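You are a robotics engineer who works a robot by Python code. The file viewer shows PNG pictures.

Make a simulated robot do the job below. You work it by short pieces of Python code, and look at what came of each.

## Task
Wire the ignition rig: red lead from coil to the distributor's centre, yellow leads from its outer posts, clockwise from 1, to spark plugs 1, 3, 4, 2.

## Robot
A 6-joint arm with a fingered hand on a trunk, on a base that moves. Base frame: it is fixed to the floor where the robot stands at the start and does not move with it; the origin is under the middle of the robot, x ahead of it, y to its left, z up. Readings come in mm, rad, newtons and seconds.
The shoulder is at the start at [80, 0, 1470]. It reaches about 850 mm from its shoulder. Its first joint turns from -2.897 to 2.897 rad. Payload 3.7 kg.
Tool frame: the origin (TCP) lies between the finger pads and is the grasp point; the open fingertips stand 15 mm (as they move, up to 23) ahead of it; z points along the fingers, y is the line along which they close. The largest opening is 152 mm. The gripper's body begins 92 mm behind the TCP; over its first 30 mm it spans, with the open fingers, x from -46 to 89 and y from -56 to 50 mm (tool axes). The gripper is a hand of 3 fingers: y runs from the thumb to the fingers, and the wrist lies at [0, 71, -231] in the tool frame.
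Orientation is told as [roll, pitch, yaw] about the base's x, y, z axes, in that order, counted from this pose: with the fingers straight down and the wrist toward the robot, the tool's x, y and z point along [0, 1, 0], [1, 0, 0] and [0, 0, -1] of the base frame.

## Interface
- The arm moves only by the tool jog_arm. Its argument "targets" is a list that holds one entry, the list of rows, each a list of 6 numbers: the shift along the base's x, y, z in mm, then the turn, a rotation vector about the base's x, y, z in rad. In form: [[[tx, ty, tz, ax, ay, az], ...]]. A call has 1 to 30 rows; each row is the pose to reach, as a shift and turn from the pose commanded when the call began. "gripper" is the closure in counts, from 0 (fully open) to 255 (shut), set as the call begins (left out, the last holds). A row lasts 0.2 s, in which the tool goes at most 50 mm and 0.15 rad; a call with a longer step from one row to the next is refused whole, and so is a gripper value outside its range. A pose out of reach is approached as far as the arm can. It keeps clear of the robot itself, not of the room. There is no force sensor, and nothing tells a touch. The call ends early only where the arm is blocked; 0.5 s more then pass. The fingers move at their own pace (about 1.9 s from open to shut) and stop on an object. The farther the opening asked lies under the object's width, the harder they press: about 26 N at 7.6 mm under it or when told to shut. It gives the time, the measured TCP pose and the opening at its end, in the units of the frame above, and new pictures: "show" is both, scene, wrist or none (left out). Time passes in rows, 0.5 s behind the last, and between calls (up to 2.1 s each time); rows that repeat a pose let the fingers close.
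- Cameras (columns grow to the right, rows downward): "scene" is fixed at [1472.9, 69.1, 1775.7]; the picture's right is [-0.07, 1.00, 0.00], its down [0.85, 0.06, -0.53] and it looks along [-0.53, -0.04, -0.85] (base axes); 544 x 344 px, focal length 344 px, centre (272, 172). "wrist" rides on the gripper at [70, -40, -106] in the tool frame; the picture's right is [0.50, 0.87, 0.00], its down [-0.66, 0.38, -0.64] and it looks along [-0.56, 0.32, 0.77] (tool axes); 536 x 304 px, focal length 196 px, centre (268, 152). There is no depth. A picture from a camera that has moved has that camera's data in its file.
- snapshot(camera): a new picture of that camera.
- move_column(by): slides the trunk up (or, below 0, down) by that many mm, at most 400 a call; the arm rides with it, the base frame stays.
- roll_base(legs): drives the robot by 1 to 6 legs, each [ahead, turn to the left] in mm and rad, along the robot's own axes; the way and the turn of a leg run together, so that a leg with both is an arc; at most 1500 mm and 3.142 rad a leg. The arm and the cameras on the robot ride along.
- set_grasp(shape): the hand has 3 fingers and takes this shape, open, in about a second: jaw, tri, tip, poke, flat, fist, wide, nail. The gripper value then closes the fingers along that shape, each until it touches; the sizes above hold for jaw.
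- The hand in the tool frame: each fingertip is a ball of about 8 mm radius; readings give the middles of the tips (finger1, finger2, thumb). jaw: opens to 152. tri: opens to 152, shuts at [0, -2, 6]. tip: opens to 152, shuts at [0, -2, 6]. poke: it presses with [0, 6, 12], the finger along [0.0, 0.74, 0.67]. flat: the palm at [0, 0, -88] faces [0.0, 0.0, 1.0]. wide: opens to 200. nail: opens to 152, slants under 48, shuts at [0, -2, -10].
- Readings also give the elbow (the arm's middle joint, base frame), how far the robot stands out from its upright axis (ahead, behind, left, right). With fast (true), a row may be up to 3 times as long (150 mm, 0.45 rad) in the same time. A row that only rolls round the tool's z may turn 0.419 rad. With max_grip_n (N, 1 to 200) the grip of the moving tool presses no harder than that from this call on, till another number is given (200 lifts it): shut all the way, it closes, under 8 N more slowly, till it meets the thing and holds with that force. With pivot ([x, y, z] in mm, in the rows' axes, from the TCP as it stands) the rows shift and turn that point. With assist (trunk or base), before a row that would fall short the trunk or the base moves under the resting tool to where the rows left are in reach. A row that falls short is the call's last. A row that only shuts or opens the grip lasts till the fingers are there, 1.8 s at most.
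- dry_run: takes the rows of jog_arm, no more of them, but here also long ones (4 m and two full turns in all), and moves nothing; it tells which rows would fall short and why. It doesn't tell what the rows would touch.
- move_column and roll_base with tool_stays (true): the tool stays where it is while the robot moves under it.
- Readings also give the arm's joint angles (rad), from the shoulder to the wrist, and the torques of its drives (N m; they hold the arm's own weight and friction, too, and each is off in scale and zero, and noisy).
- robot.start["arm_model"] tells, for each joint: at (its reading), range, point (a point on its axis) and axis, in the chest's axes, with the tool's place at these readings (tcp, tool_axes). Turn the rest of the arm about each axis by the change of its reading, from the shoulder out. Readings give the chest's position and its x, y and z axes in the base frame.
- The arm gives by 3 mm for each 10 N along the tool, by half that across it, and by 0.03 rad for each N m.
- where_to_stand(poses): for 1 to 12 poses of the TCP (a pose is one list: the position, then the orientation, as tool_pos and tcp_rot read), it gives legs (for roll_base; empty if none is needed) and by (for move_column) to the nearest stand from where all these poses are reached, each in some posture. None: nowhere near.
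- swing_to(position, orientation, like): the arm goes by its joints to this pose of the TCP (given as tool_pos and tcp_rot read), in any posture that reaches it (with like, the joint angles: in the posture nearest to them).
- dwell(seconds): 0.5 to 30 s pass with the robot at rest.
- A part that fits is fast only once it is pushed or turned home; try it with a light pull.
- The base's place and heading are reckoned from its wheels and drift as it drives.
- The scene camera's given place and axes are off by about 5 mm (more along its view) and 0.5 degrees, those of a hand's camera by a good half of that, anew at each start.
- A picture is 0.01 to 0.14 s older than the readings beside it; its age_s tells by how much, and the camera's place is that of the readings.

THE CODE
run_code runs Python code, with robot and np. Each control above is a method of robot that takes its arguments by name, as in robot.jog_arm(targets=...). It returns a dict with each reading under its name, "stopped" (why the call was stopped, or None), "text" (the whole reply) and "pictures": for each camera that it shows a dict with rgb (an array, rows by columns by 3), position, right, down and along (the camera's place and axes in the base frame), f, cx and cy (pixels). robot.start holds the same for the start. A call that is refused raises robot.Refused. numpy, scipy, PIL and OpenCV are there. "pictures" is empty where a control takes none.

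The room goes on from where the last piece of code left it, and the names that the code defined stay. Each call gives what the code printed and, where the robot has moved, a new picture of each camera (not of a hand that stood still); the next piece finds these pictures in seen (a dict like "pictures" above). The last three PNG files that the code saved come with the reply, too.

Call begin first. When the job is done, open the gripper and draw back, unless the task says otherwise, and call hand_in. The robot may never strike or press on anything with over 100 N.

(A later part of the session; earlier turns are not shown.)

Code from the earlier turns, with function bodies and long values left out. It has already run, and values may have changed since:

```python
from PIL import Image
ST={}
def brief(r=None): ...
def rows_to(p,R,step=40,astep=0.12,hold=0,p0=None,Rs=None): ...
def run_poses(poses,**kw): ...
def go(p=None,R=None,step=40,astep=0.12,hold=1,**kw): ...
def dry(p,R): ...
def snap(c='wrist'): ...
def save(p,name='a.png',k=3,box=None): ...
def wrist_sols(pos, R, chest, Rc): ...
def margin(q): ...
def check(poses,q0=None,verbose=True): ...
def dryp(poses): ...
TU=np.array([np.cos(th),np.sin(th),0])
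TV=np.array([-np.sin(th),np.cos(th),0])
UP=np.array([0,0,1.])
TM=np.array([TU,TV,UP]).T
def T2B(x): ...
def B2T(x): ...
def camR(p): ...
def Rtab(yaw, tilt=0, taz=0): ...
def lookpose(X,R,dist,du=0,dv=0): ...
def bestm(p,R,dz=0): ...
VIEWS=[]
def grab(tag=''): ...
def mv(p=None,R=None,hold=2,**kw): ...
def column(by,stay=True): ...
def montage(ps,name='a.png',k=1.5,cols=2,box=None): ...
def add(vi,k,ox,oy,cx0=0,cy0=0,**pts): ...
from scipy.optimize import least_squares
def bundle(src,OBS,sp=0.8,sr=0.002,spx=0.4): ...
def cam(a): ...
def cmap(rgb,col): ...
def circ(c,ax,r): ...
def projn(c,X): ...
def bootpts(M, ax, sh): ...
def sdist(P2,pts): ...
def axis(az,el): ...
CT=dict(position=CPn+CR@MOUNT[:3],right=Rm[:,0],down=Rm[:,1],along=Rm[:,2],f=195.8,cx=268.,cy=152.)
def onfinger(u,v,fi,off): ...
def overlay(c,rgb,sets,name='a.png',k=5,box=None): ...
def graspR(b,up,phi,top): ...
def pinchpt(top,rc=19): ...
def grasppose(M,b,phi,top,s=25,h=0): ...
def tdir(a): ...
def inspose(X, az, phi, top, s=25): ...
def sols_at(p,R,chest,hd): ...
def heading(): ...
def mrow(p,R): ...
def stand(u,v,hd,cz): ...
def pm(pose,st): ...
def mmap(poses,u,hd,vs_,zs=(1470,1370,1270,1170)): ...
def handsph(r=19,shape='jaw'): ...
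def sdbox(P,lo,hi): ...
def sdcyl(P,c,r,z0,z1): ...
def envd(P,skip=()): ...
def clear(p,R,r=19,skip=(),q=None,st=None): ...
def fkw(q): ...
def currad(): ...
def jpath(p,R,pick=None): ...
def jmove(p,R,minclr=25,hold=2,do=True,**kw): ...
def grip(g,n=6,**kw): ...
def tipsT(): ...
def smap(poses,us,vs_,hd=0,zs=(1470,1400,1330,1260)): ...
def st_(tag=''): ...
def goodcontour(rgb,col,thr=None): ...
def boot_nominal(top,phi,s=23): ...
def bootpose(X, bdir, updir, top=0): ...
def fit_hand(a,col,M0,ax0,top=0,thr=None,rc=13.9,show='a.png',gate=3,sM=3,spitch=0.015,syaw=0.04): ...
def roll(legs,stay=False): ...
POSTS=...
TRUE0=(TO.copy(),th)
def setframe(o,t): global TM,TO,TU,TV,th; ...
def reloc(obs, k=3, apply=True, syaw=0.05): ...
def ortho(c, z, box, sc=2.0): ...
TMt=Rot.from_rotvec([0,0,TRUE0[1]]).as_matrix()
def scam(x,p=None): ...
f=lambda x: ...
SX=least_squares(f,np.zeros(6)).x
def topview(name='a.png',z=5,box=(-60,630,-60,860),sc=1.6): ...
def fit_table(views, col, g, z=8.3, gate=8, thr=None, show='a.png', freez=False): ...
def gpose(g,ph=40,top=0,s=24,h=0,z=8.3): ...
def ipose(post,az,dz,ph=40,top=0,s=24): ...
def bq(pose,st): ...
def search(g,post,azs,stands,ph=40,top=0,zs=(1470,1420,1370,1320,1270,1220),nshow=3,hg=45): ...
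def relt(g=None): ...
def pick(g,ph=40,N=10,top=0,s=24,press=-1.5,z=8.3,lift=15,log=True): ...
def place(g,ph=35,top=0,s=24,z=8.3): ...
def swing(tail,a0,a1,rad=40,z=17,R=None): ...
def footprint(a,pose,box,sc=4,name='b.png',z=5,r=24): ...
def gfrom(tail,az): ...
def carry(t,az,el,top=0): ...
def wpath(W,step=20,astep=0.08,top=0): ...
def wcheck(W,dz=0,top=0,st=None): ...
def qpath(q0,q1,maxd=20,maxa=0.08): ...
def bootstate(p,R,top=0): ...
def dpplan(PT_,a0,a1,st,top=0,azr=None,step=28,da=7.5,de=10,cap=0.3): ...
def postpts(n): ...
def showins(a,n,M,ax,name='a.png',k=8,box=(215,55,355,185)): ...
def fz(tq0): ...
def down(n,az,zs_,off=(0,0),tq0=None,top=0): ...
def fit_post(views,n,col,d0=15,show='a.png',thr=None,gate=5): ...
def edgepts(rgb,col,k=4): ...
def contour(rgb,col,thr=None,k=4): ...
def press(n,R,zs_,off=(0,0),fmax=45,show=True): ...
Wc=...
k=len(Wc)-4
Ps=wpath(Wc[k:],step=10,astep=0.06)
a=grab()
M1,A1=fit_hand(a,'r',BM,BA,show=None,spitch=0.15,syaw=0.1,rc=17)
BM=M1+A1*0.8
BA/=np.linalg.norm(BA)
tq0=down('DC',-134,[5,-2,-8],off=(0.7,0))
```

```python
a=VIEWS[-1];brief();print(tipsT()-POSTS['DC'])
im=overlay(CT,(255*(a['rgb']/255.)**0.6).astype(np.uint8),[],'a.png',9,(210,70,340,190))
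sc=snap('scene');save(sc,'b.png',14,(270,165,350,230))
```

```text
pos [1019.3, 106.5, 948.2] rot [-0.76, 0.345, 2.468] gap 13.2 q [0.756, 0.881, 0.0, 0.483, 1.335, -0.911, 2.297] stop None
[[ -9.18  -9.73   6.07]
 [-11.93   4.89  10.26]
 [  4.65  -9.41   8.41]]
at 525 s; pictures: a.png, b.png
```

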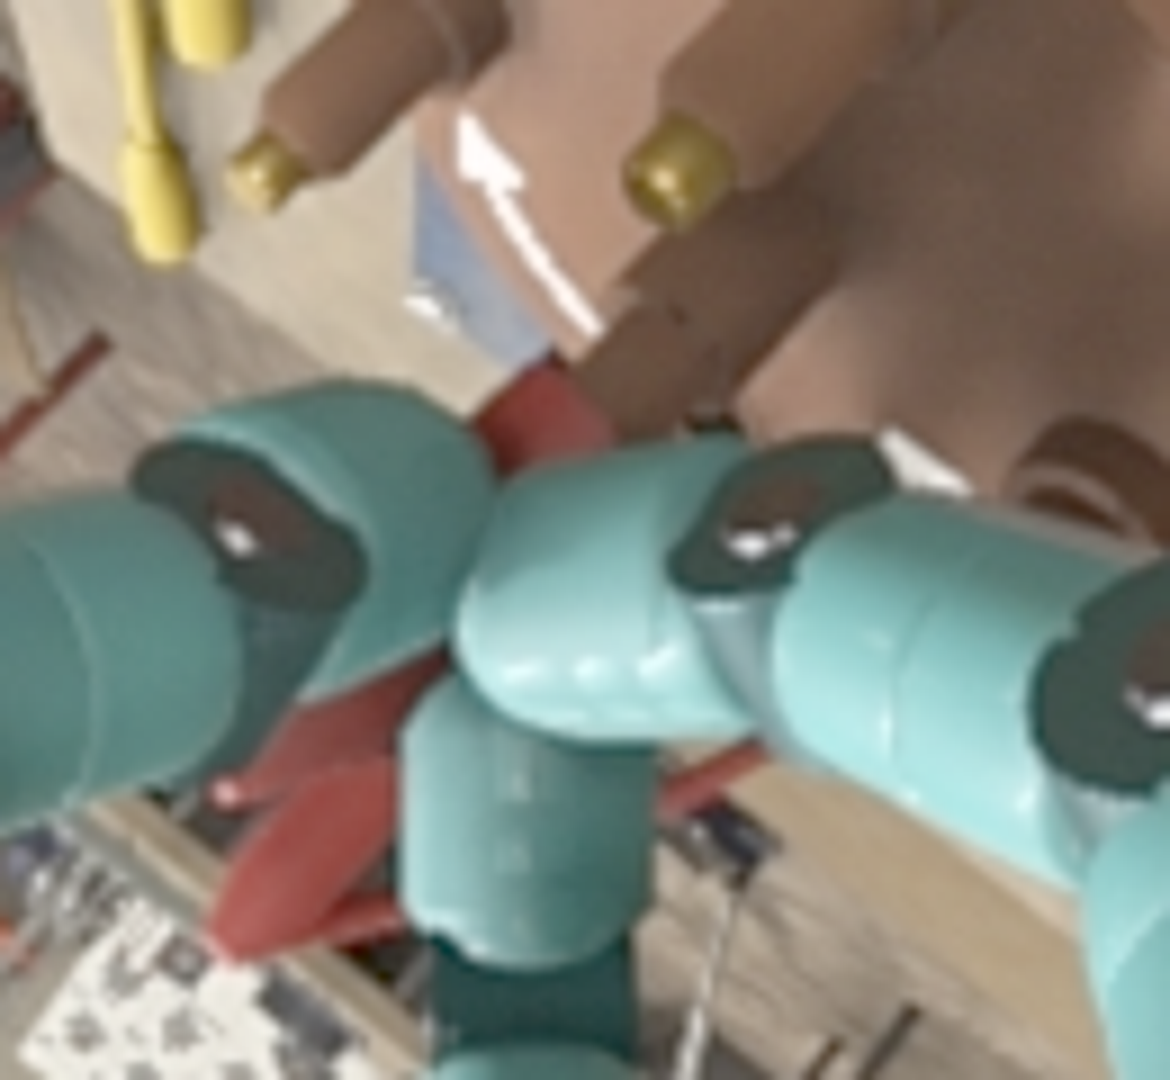

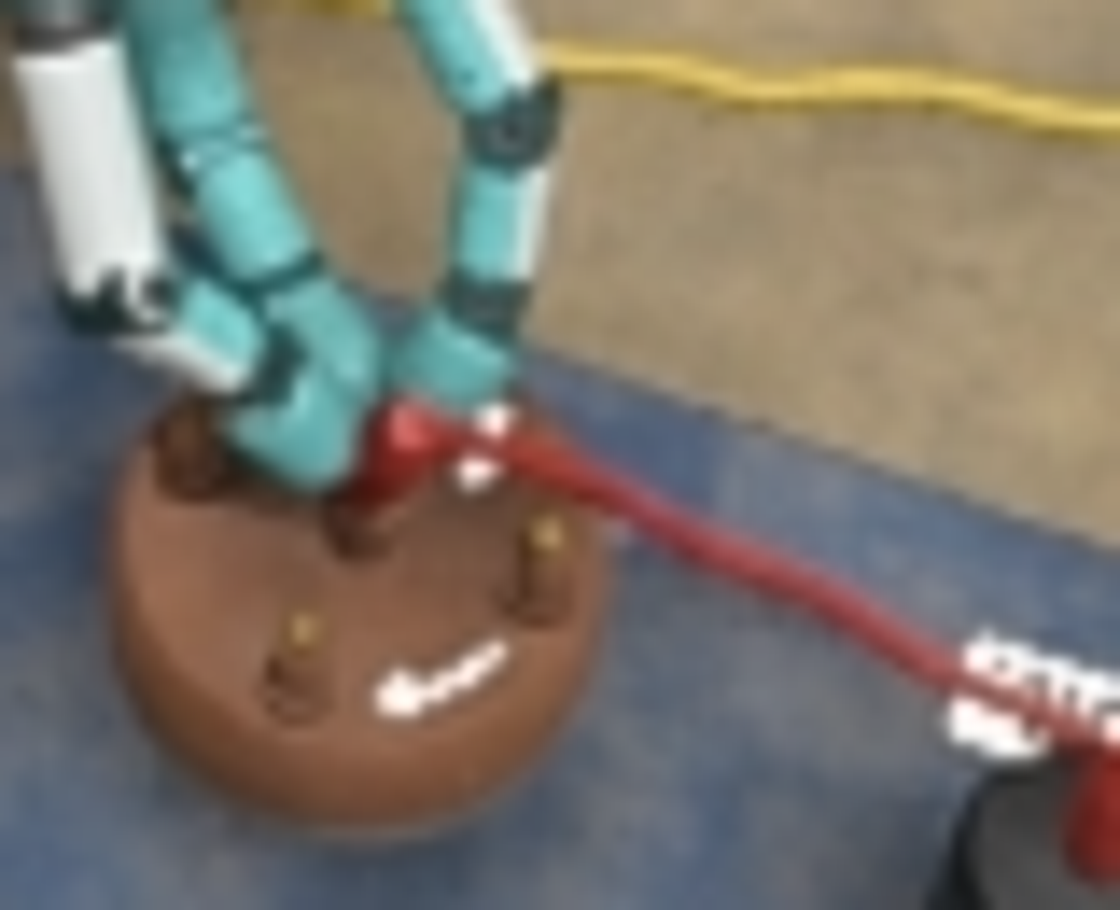

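```python
go(gripper=205,hold=5);a1=grab();print(ST['r']['fingertips'])
mv(*carry(np.array(POSTS['DC'])+[0.7,0,-12],-134,90),step=4,hold=1);a2=grab()
x=fit_post([a2],'DC','r',d0=10,show='b.png',thr=0.3)
sc=snap('scene');save(sc,'c.png',14,(270,165,350,230))
```

```text
[[19.4, 12.2, 6.1], [-21.0, 11.7, 6.0], [-0.2, -23.5, 6.1]]
DC mouth-post [ -1.23   0.81 -10.07] tilt deg [12.67 22.09] n [91] rms 0.40
at 528 s; pictures: scene, wrist, b.png, c.png
```

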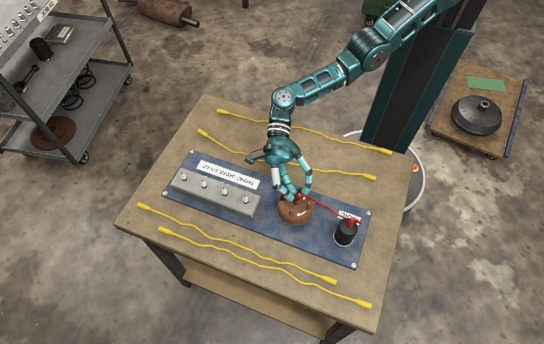

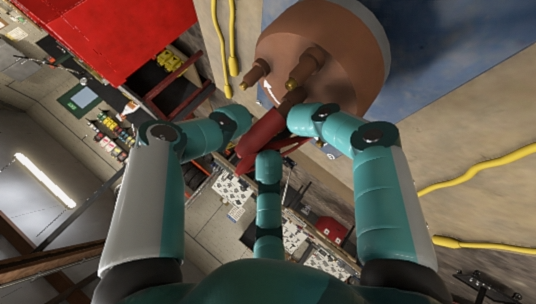

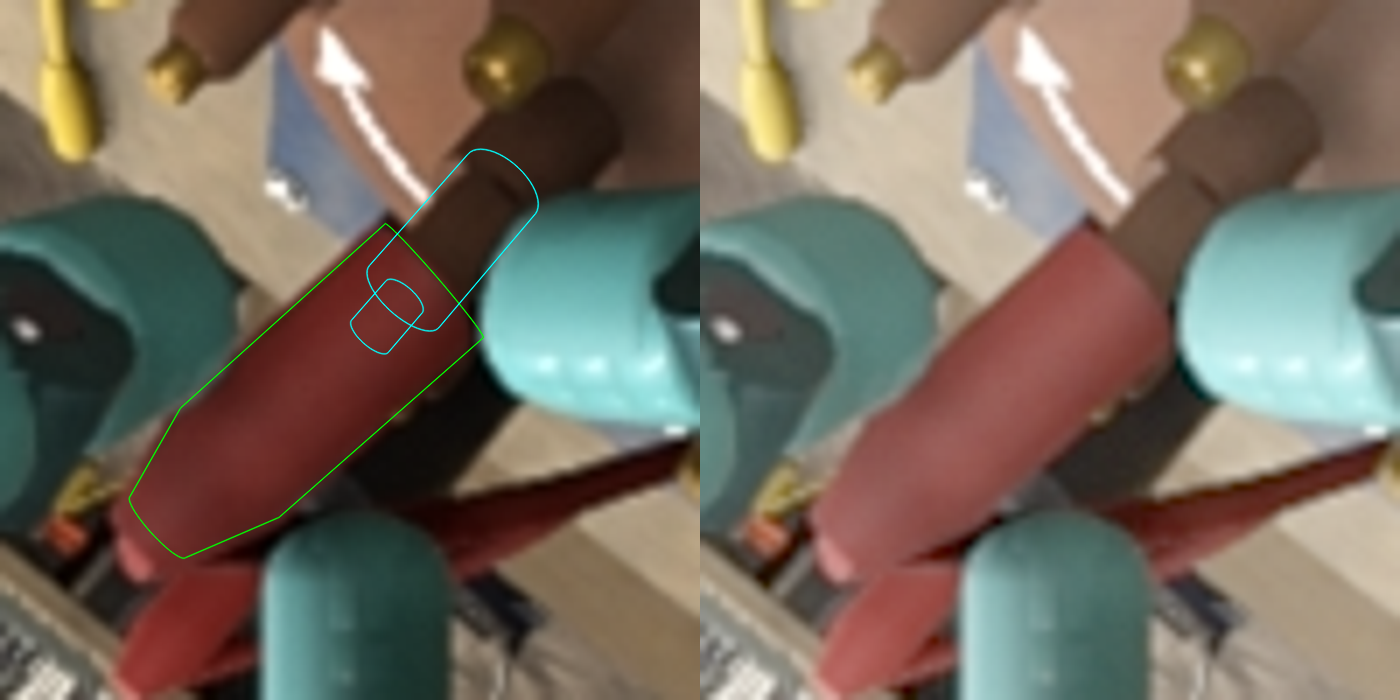

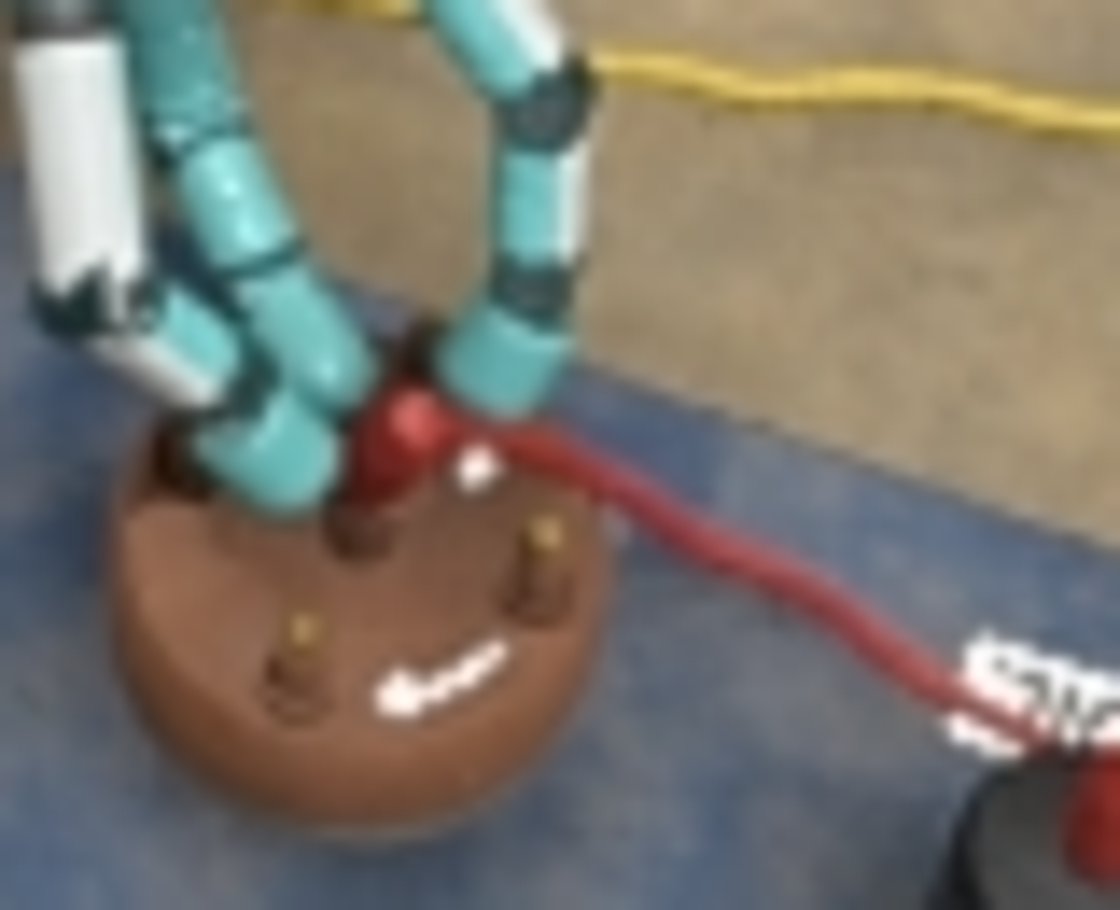

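```python
scm=scam(SX,sc);W_=lambda t:TRUE0[0]+TMt@np.array(t,float)
offs=[np.array(uv)/14+[270,165]-projn(scm,W_(POSTS[n]))[0] for n,uv in (('DL',(545,528)),('DF',(305,628)))];print(offs)
c=cam(a2);axx=UP+TU*x[3]/40+TV*x[4]/40;axx/=np.linalg.norm(axx);Mx=T2B(np.array(POSTS['DC'])+x[:3])
b=projn(c,Mx+axx*12)[0].astype(int)-50
uvw=np.array([143,543])/7+b;uvs=np.array([412,418])/14+[270,165]-np.mean(offs,0)
f=lambda t:np.r_[projn(c,T2B(t))[0]-uvw,projn(scm,W_(t))[0]-uvs]
r=least_squares(f,[353,489,148]);print(r.x-POSTS['DC'],r.fun)
print(tipsT()-POSTS['DC'])
```

```text
[array([-0.24, -0.73]), array([ 0.05, -0.4 ])]
[ 5.99  9.53 30.84] [-0.08 -0.18  0.39 -0.55]
[[-17.87 -15.45  -6.93]
 [-14.71  15.49  17.8 ]
 [ 14.51 -12.65  17.62]]
at 528 s; pictures: none, as the robot has not moved
```

```python
pc=np.array(POSTS['DC']);bey=3.5*np.array([np.cos(np.radians(46)),np.sin(np.radians(46)),0])
mv(*carry(pc+bey+[3.7+0.7,5.9,-13],-134,90),step=3,hold=1);a1=grab()
go(gripper=255,max_grip_n=9,hold=8);a2=grab();print(ST['r']['fingertips'],tipsT()-pc)
mv(*carry(pc+bey+[0.7,0,-14],-134,90),step=1.5,hold=1);a3=grab();print(ST['r']['fingertips'],tipsT()-pc)
Image.fromarray(np.hstack([overlay(cam(a),(255*(a['rgb']/255.)**0.6).astype(np.uint8),[(p,(0,255,255),True) for p in postpts('DC')],None,6,(215,70,325,190)) for a in (a1,a2,a3)])).save('a.png')
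sc=snap('scene');save(sc,'c.png',14,(270,165,350,230))
```

```text
[[21.0, 12.1, 6.0], [-11.9, 7.3, 6.4], [-0.5, -18.9, 6.1]] [[-12.13  -7.74 -10.25]
 [ -6.05  15.94  12.28]
 [ 16.27  -1.83  13.88]]
[[16.5, 9.4, 4.2], [-11.9, 7.3, 6.4], [0.0, -18.8, 6.4]] [[-13.14  -9.25  -4.75]
 [ -8.9   12.86  12.82]
 [ 13.48  -5.05  13.85]]
at 533 s; pictures: scene, wrist, a.png, c.png
```

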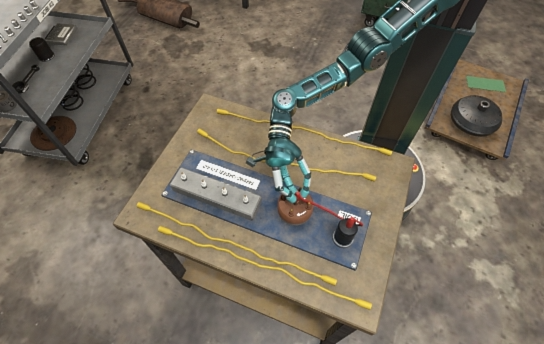

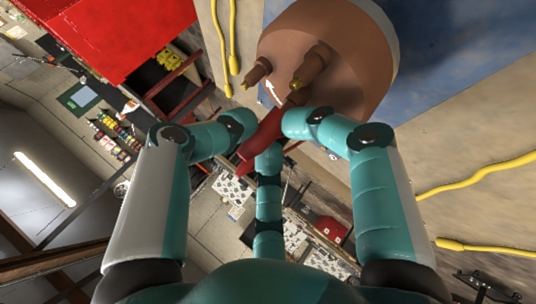

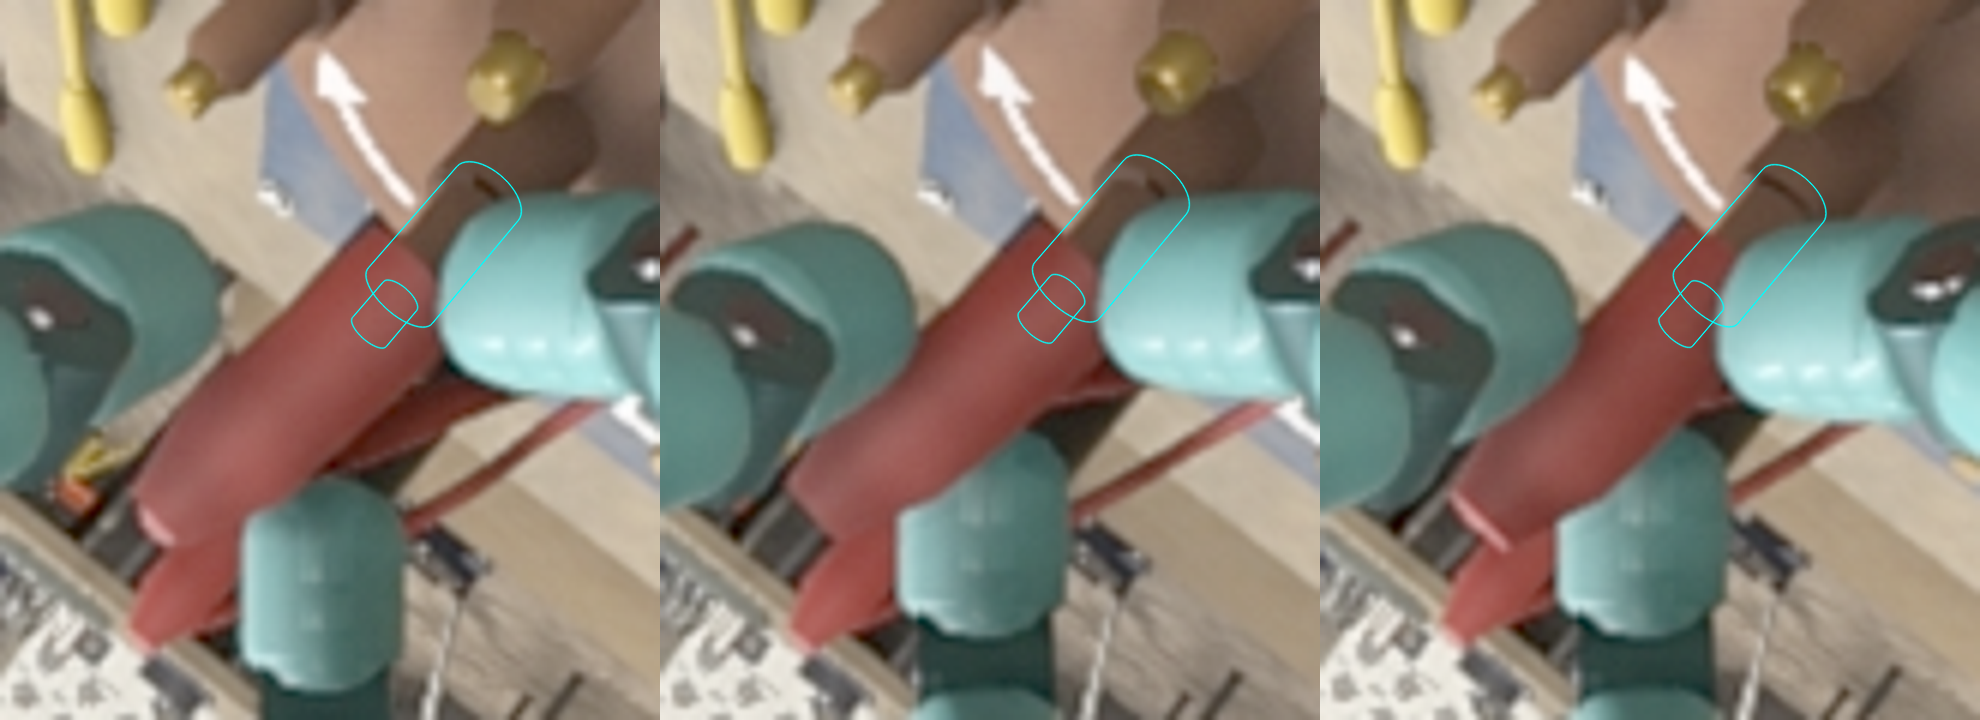

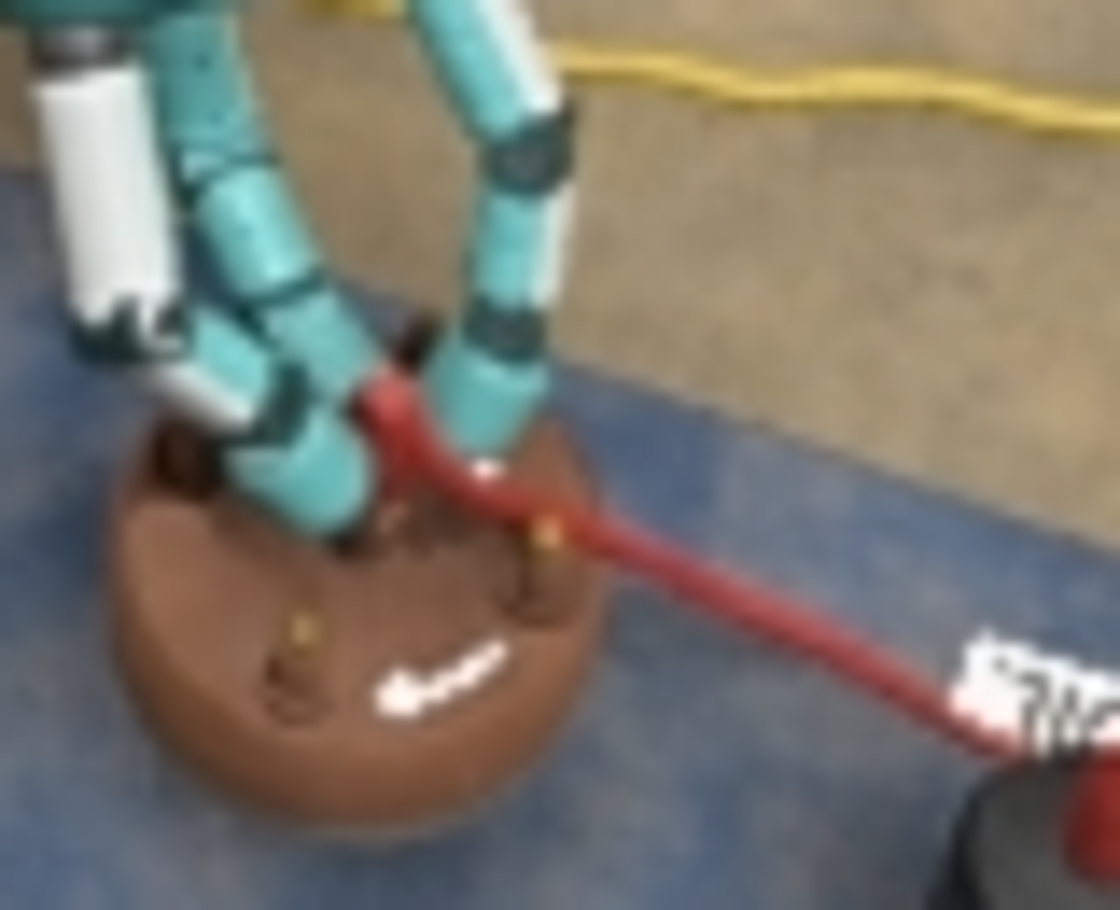

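```python
def tailtri(a,uvw,uvs,n):
    c=cam(a);uvs=np.array(uvs)-np.mean(offs,0)
    f=lambda t:np.r_[projn(c,T2B(t))[0]-uvw,projn(scm,W_(t))[0]-uvs]
    r=least_squares(f,np.array(POSTS[n])+[0,0,30]);print('tail',r.x-POSTS[n],r.fun)
tailtri(a3,np.array([1480-1320,520])/6+[215,70],np.array([388,402])/14+[270,165],'DC')
x=fit_post([a3],'DC','r',d0=10,show='b.png',thr=0.3)
print(ST['p']-ST['cp'],ST['q'])
```

```text
tail [ 3.99  4.41 31.61] [-0.1  -0.24  0.54 -0.81]
DC mouth-post [-0.05  0.07 -9.27] tilt deg [-0.53  0.29] n [55] rms 0.49
[0.28 3.87 0.21] [ 0.74  0.87  0.    0.52  1.31 -0.91  2.33]
at 533 s; pictures: b.png
```

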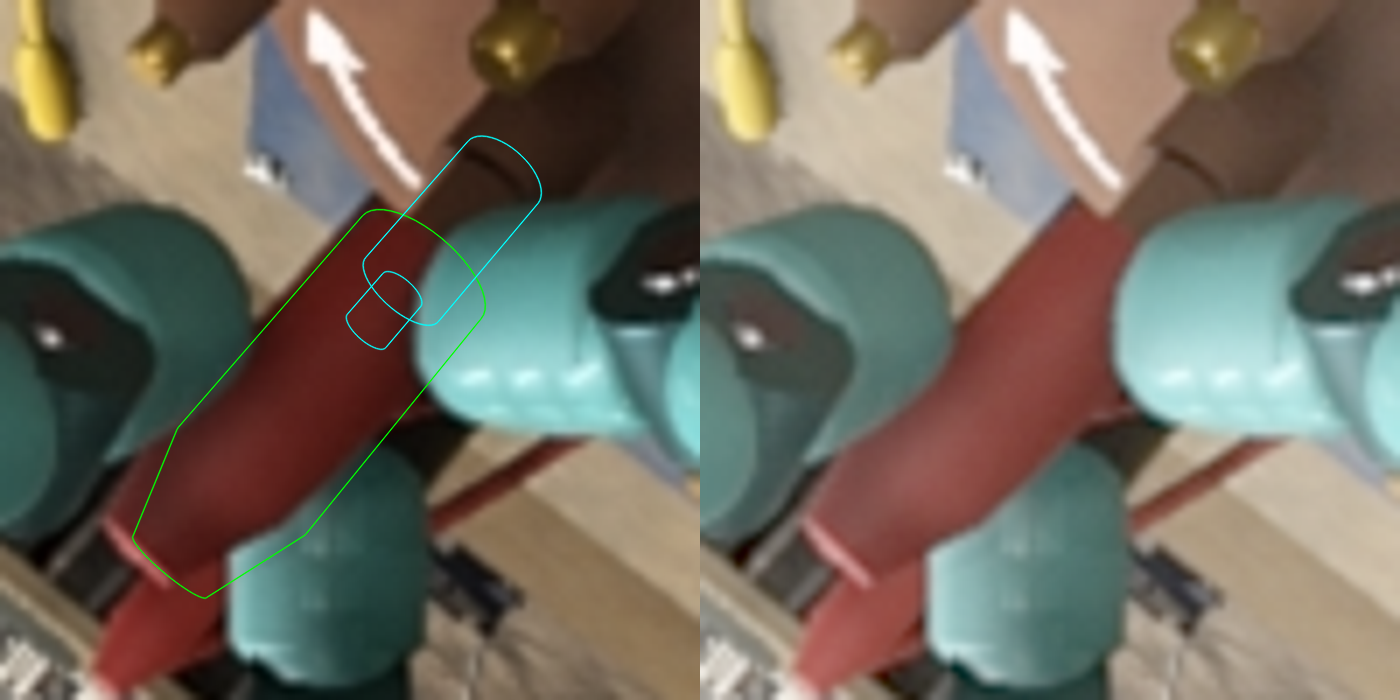

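```python
L=[]
tq0=np.array(ST['r']['joint torques'])
for off in ([0.5,-1,-14],[0.5,-1,-17],[0.7,-0.5,-20]):
    mv(*carry(pc+off,-134,90),step=1.5,hold=1);L.append(grab());print(off,((ST['p']-ST['cp'])@TM).round(1),fz(tq0).round(1),ST['r']['fingertips'],(tipsT()-pc).round(1).tolist())
Image.fromarray(np.hstack([overlay(cam(a),(255*(a['rgb']/255.)**0.6).astype(np.uint8),[(p,(0,255,255),True) for p in postpts('DC')],None,6,(215,70,325,190)) for a in L])).save('a.png')
sc=snap('scene');save(sc,'c.png',14,(270,165,350,230))
```

```text
[0.5, -1, -14] [ 0.3  1.9 -1.1] [ 0.4  0.3 -0.5] [[10.9, 5.6, 2.6], [-11.9, 7.3, 6.4], [0.0, -18.8, 6.4]] [[-11.8, -12.5, -0.1], [-10.4, 7.5, 11.5], [12.0, -10.4, 12.5]]
[0.5, -1, -17] [-0.8  1.6  0.9] [-0.1 -1.2  1.9] [[10.7, 5.1, 0.6], [-11.9, 7.3, 6.4], [0.0, -18.8, 6.4]] [[-13.3, -14.0, 0.6], [-11.4, 7.2, 10.5], [11.0, -10.7, 11.6]]
[0.7, -0.5, -20] [-0.5  0.4  2.9] [ 0.3 -0.8  4.1] [[10.7, 5.1, 0.6], [-11.9, 7.3, 6.4], [0.0, -18.8, 6.4]] [[-12.8, -14.7, -0.4], [-11.0, 6.5, 9.5], [11.4, -11.5, 10.7]]
at 536 s; pictures: scene, wrist, a.png, c.png
```

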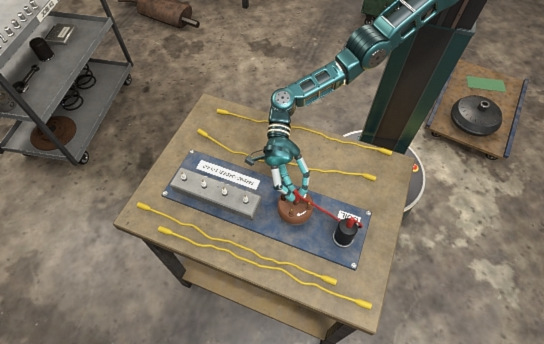

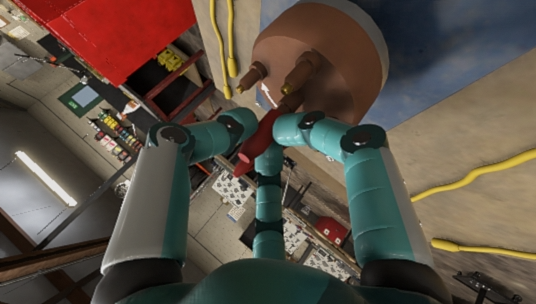

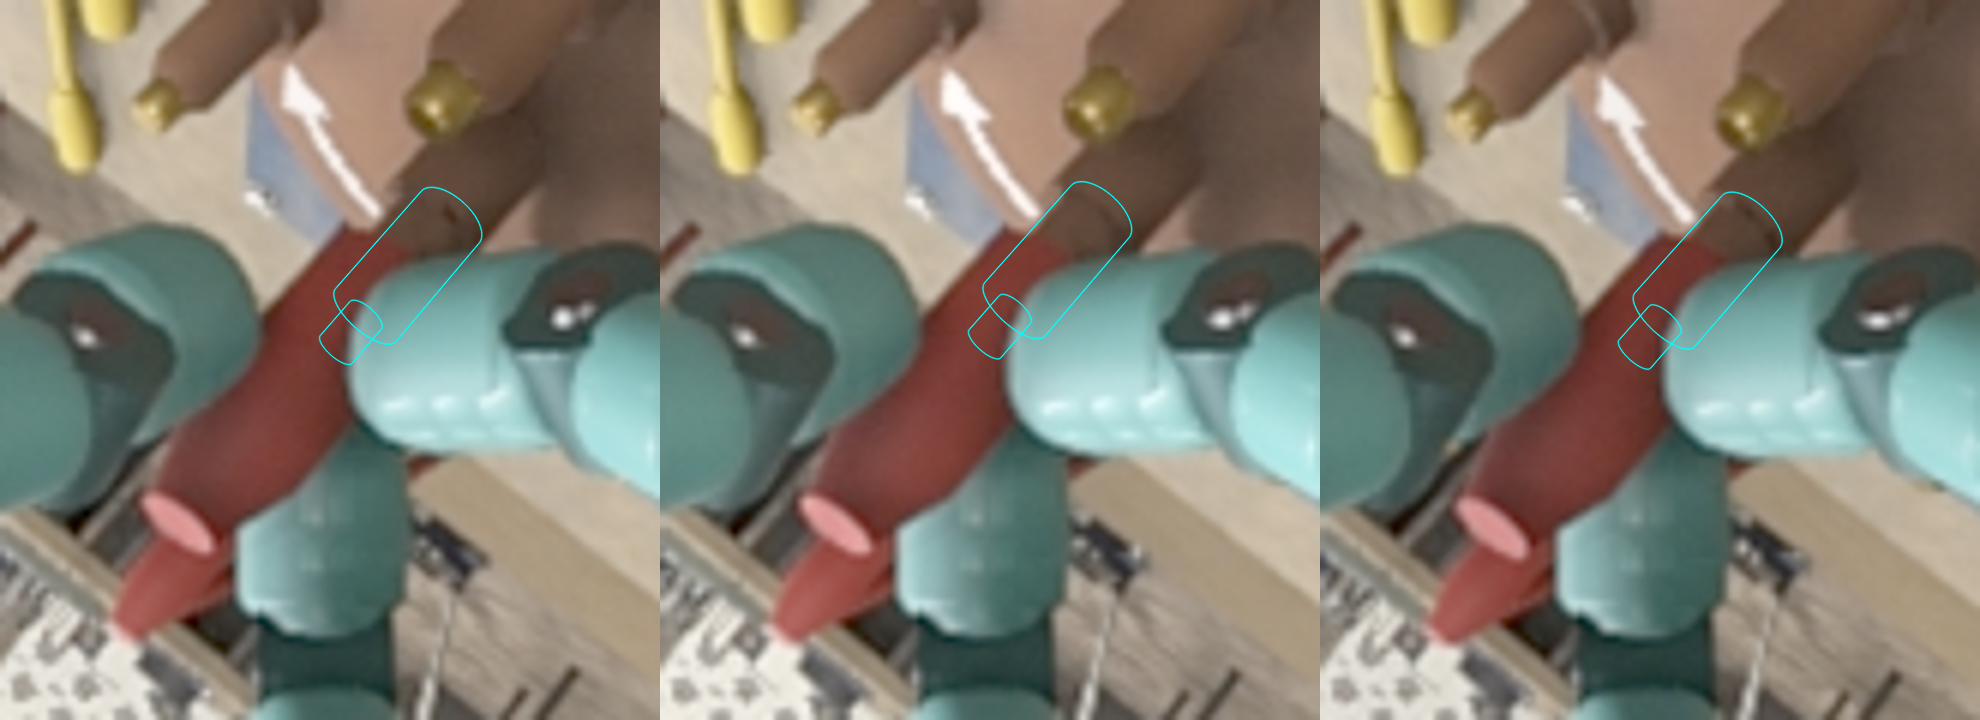

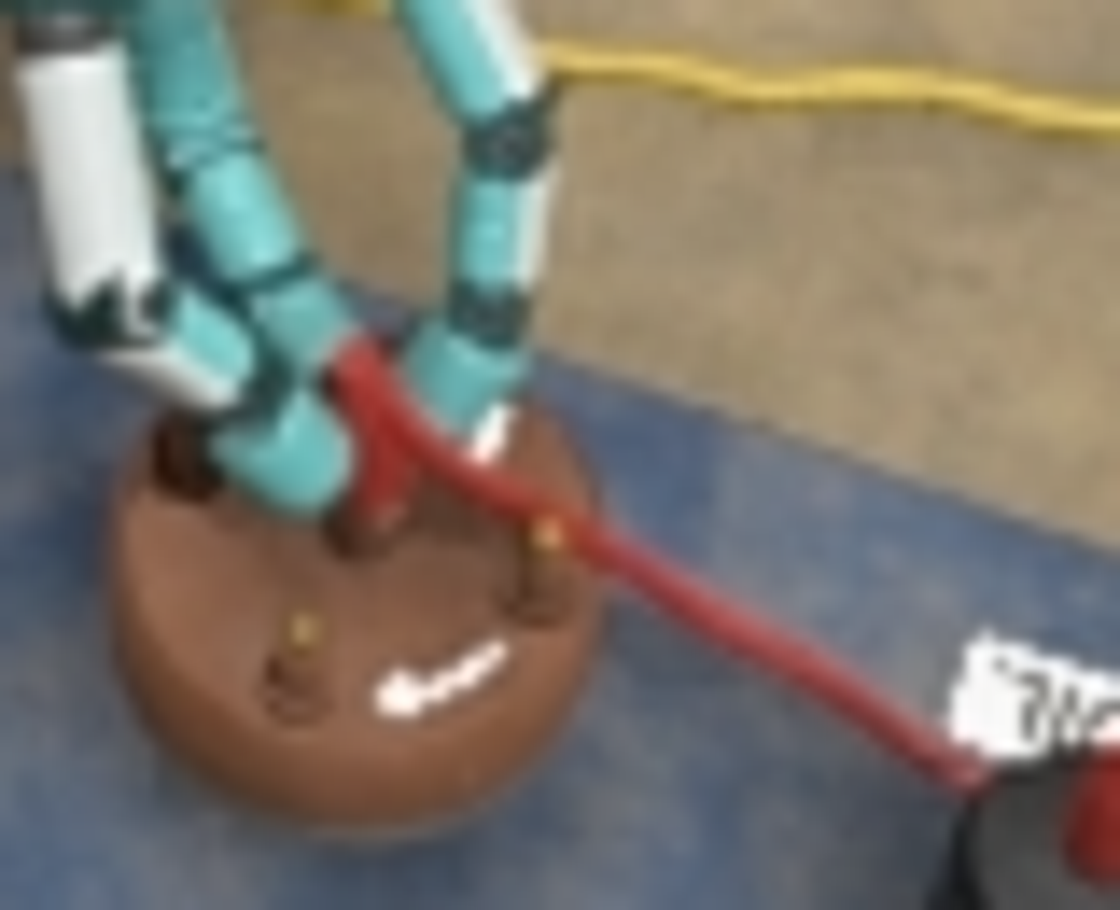

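```python
tailtri(L[-1],np.array([1493-1320,528])/6+[215,70],np.array([355,358])/14+[270,165],'DC')
L=[]
for off in ([1.7,2.5,-21],[1.7,2.5,-24]):
    mv(*carry(pc+off,-134,90),step=1.5,hold=1);L.append(grab());print(off,((ST['p']-ST['cp'])@TM).round(1),fz(tq0).round(1),ST['r']['fingertips'],(tipsT()-pc).round(1).tolist())
Image.fromarray(np.hstack([overlay(cam(a),(255*(a['rgb']/255.)**0.6).astype(np.uint8),[(p,(0,255,255),True) for p in postpts('DC')],None,6,(215,70,325,190)) for a in L])).save('a.png')
sc=snap('scene');save(sc,'c.png',14,(270,165,350,230))
```

```text
tail [-1.95 -5.32 28.83] [-0.03 -0.06  0.14 -0.21]
[1.7, 2.5, -21] [-1.1 -2.   3. ] [-2.  -4.5  4.5] [[10.7, 5.1, 0.6], [-11.9, 7.3, 6.4], [0.0, -18.8, 6.4]] [[-12.4, -14.0, -1.3], [-10.5, 7.1, 8.6], [11.8, -10.9, 9.8]]
[1.7, 2.5, -24] [-1.1 -2.5  5.4] [-0.6 -3.1  5.9] [[9.7, 5.4, 1.7], [-11.9, 7.3, 6.4], [0.0, -18.8, 6.4]] [[-12.1, -13.1, -2.1], [-10.5, 6.6, 8.0], [11.8, -11.4, 9.2]]
at 537 s; pictures: scene, wrist, a.png, c.png
```

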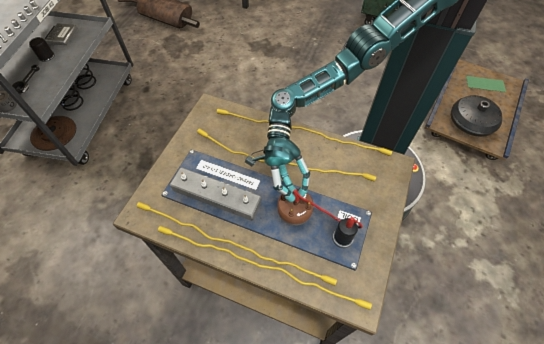

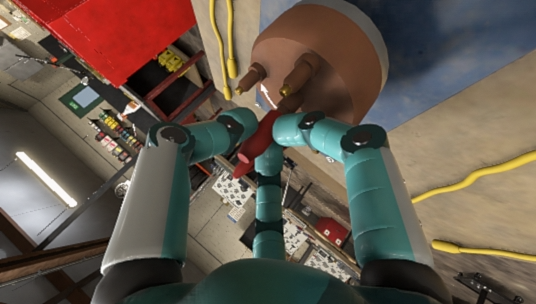

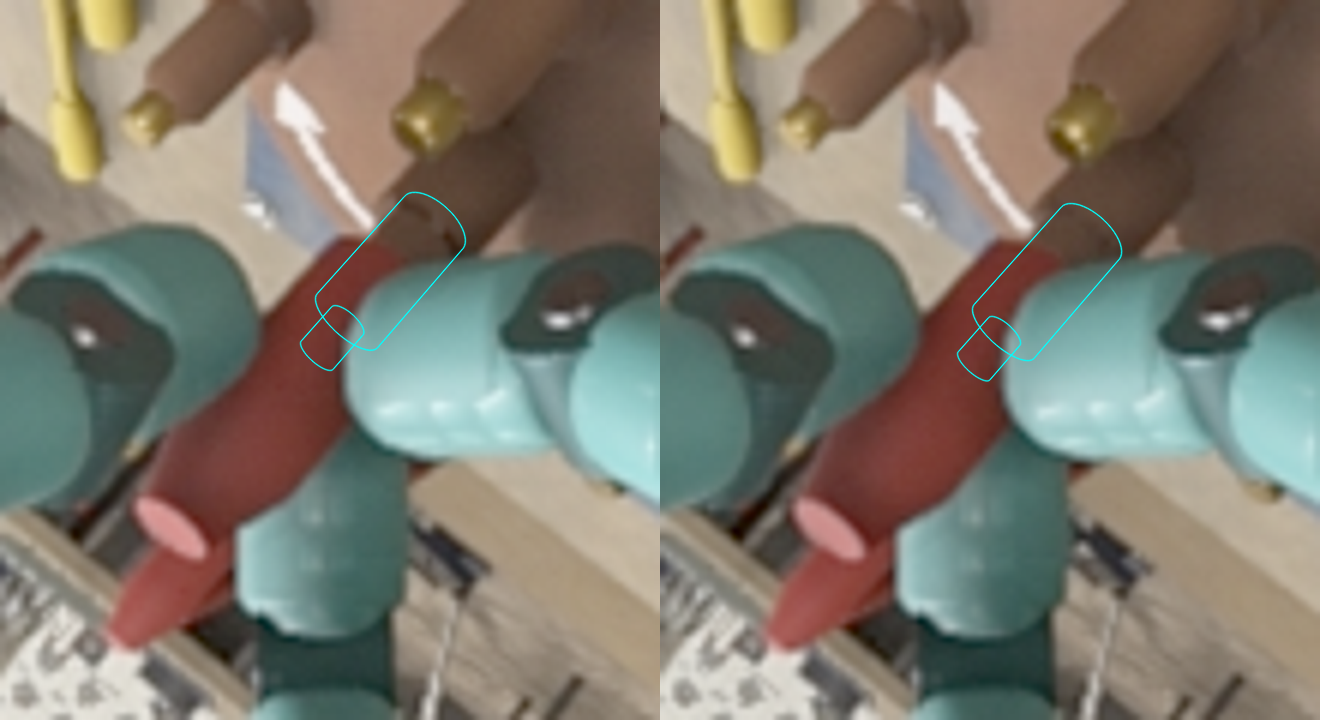

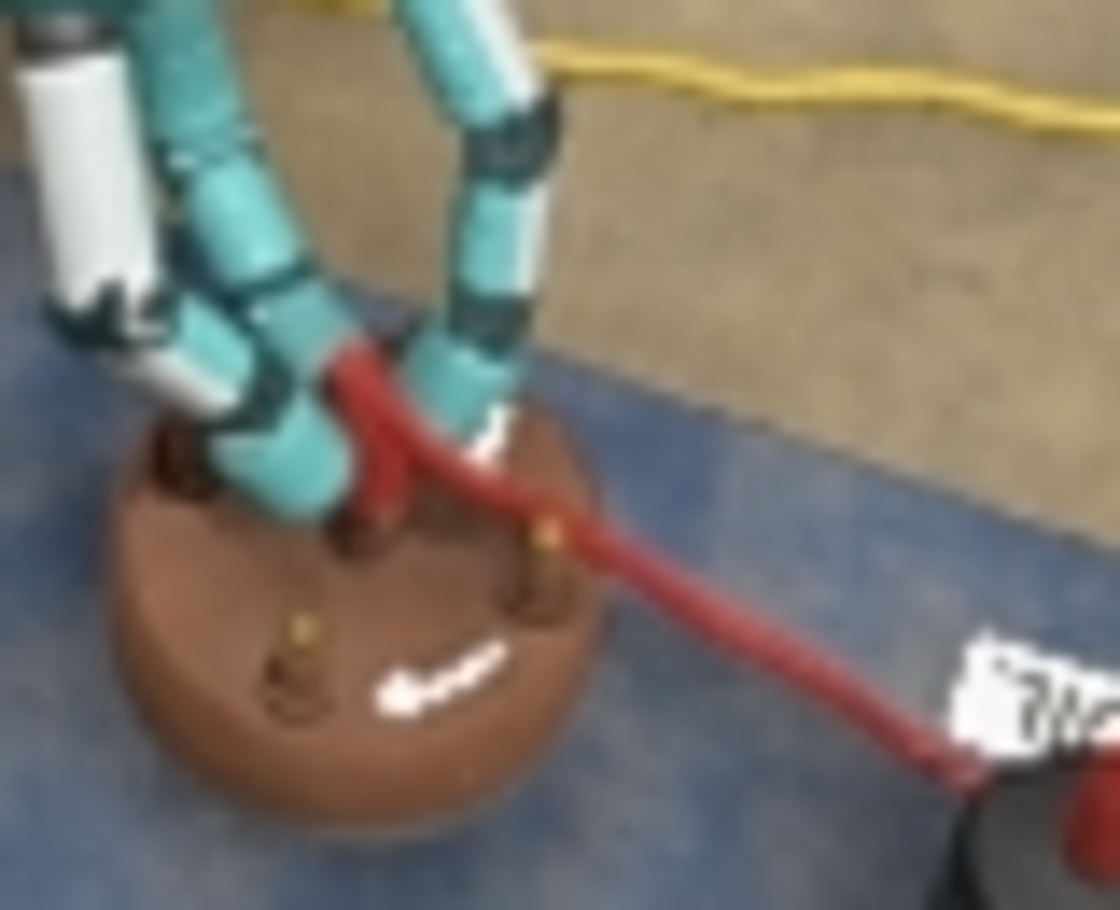

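```python
L=[]
for off in ([3,5.5,-24],[3,6,-27]):
    mv(*carry(pc+off,-134,90),step=1.5,hold=1);L.append(grab());print(off,((ST['p']-ST['cp'])@TM).round(1),fz(tq0).round(1),ST['r']['fingertips'],(tipsT()-pc).round(1).tolist())
Image.fromarray(np.hstack([overlay(cam(a),(255*(a['rgb']/255.)**0.6).astype(np.uint8),[(p,(0,255,255),True) for p in postpts('DC')],None,6,(215,70,325,190)) for a in L])).save('a.png')
sc=snap('scene');save(sc,'c.png',14,(270,165,350,230))
```

```text
[3, 5.5, -24] [-2.  -3.8  5.2] [-4.  -5.8  6. ] [[11.6, 5.8, 0.6], [-11.9, 7.3, 6.4], [-0.1, -18.4, 5.4]] [[-12.7, -13.3, -2.9], [-10.1, 8.3, 7.8], [11.3, -10.1, 9.6]]
[3, 6, -27] [-1.2 -4.8  6. ] [-5.2 -5.7  8.4] [[10.2, 6.0, 0.1], [-11.9, 7.3, 6.4], [0.4, -17.5, 5.7]] [[-12.2, -12.9, -4.0], [-9.3, 7.8, 5.6], [11.5, -10.4, 6.6]]
at 539 s; pictures: scene, wrist, a.png, c.png
```

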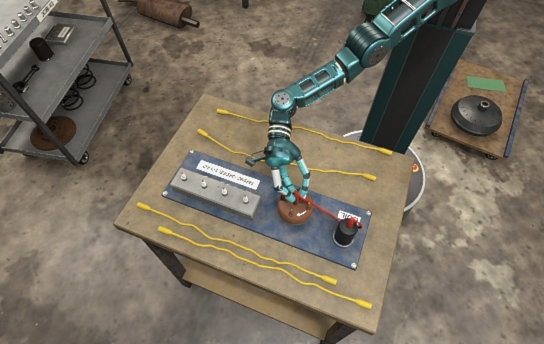

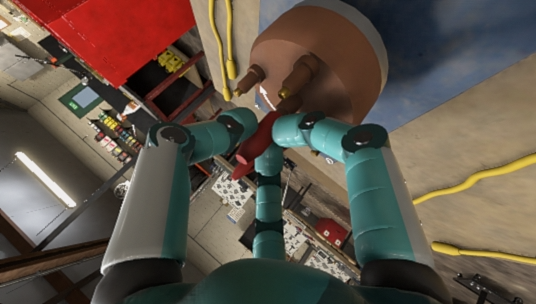

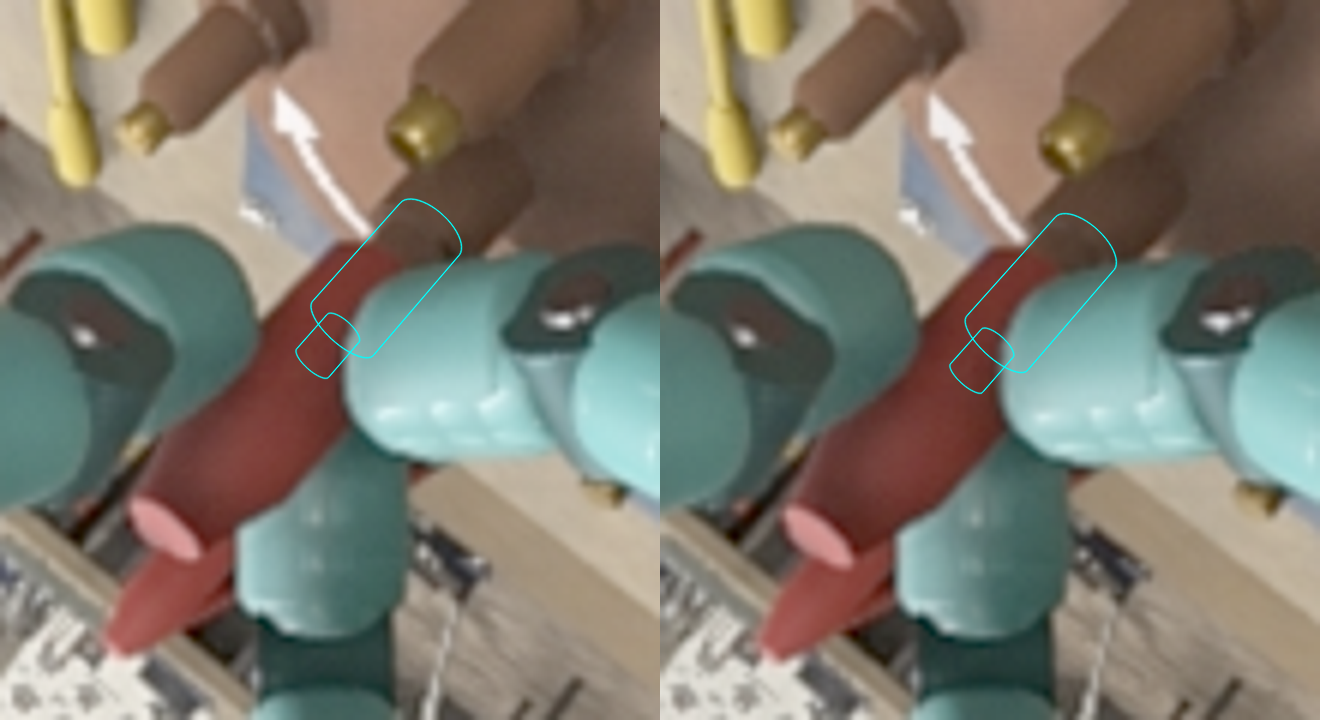

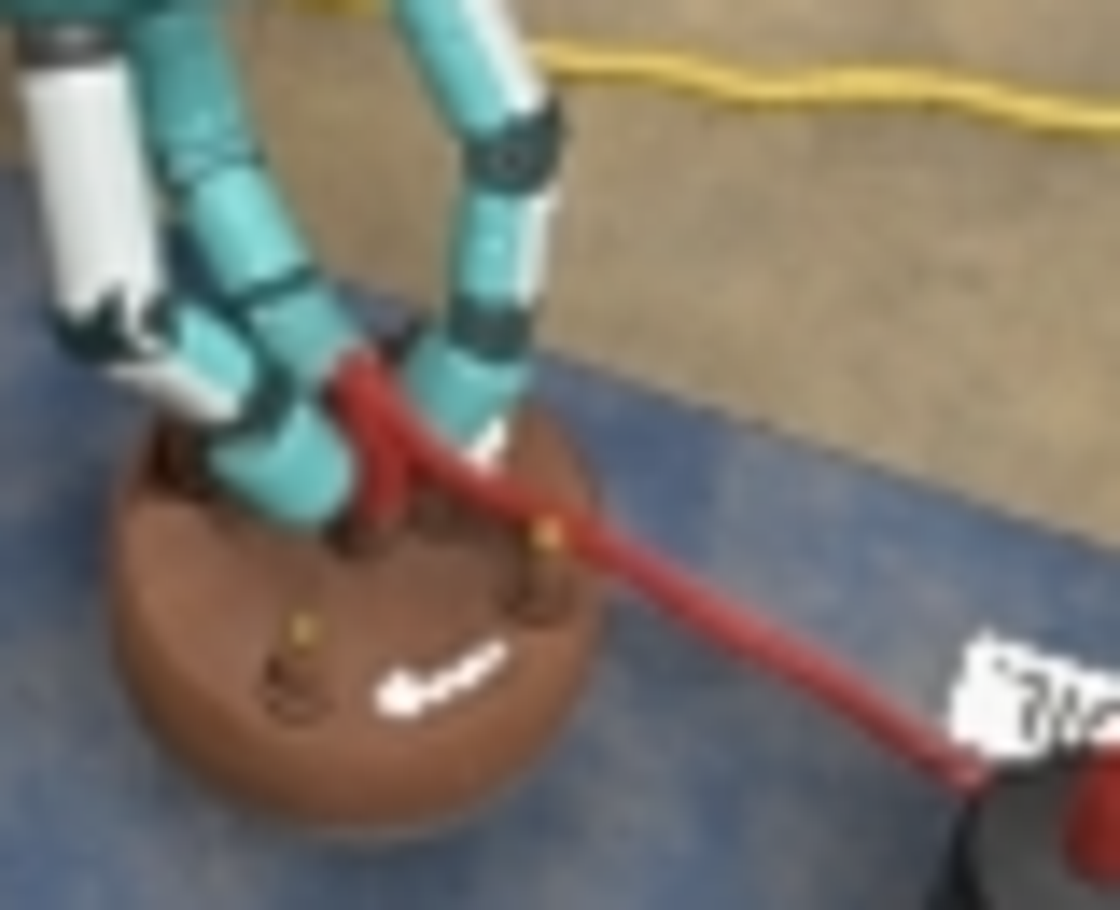

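```python
mv(*carry(pc+[1.5,1,-21],-134,90),step=2,hold=1)
go(gripper=200,hold=5);a1=grab()
mv(ST['cp']+tdir(np.radians(-134))*8+UP*10,None,step=4,hold=0)
mv(ST['cp']+tdir(np.radians(-134))*20+UP*22,None,step=6,hold=2,gripper=170);a2=grab()
x=fit_post([a1,a2],'DC','r',d0=14,show='b.png',thr=0.3)
sc=snap('scene');save(sc,'c.png',10,(260,165,380,240))
```

```text
DC mouth-post [ -0.46  -0.66 -13.12] tilt deg [-0.49 -2.14] n [94, 91] rms 0.43
at 545 s; pictures: scene, wrist, b.png, c.png
```

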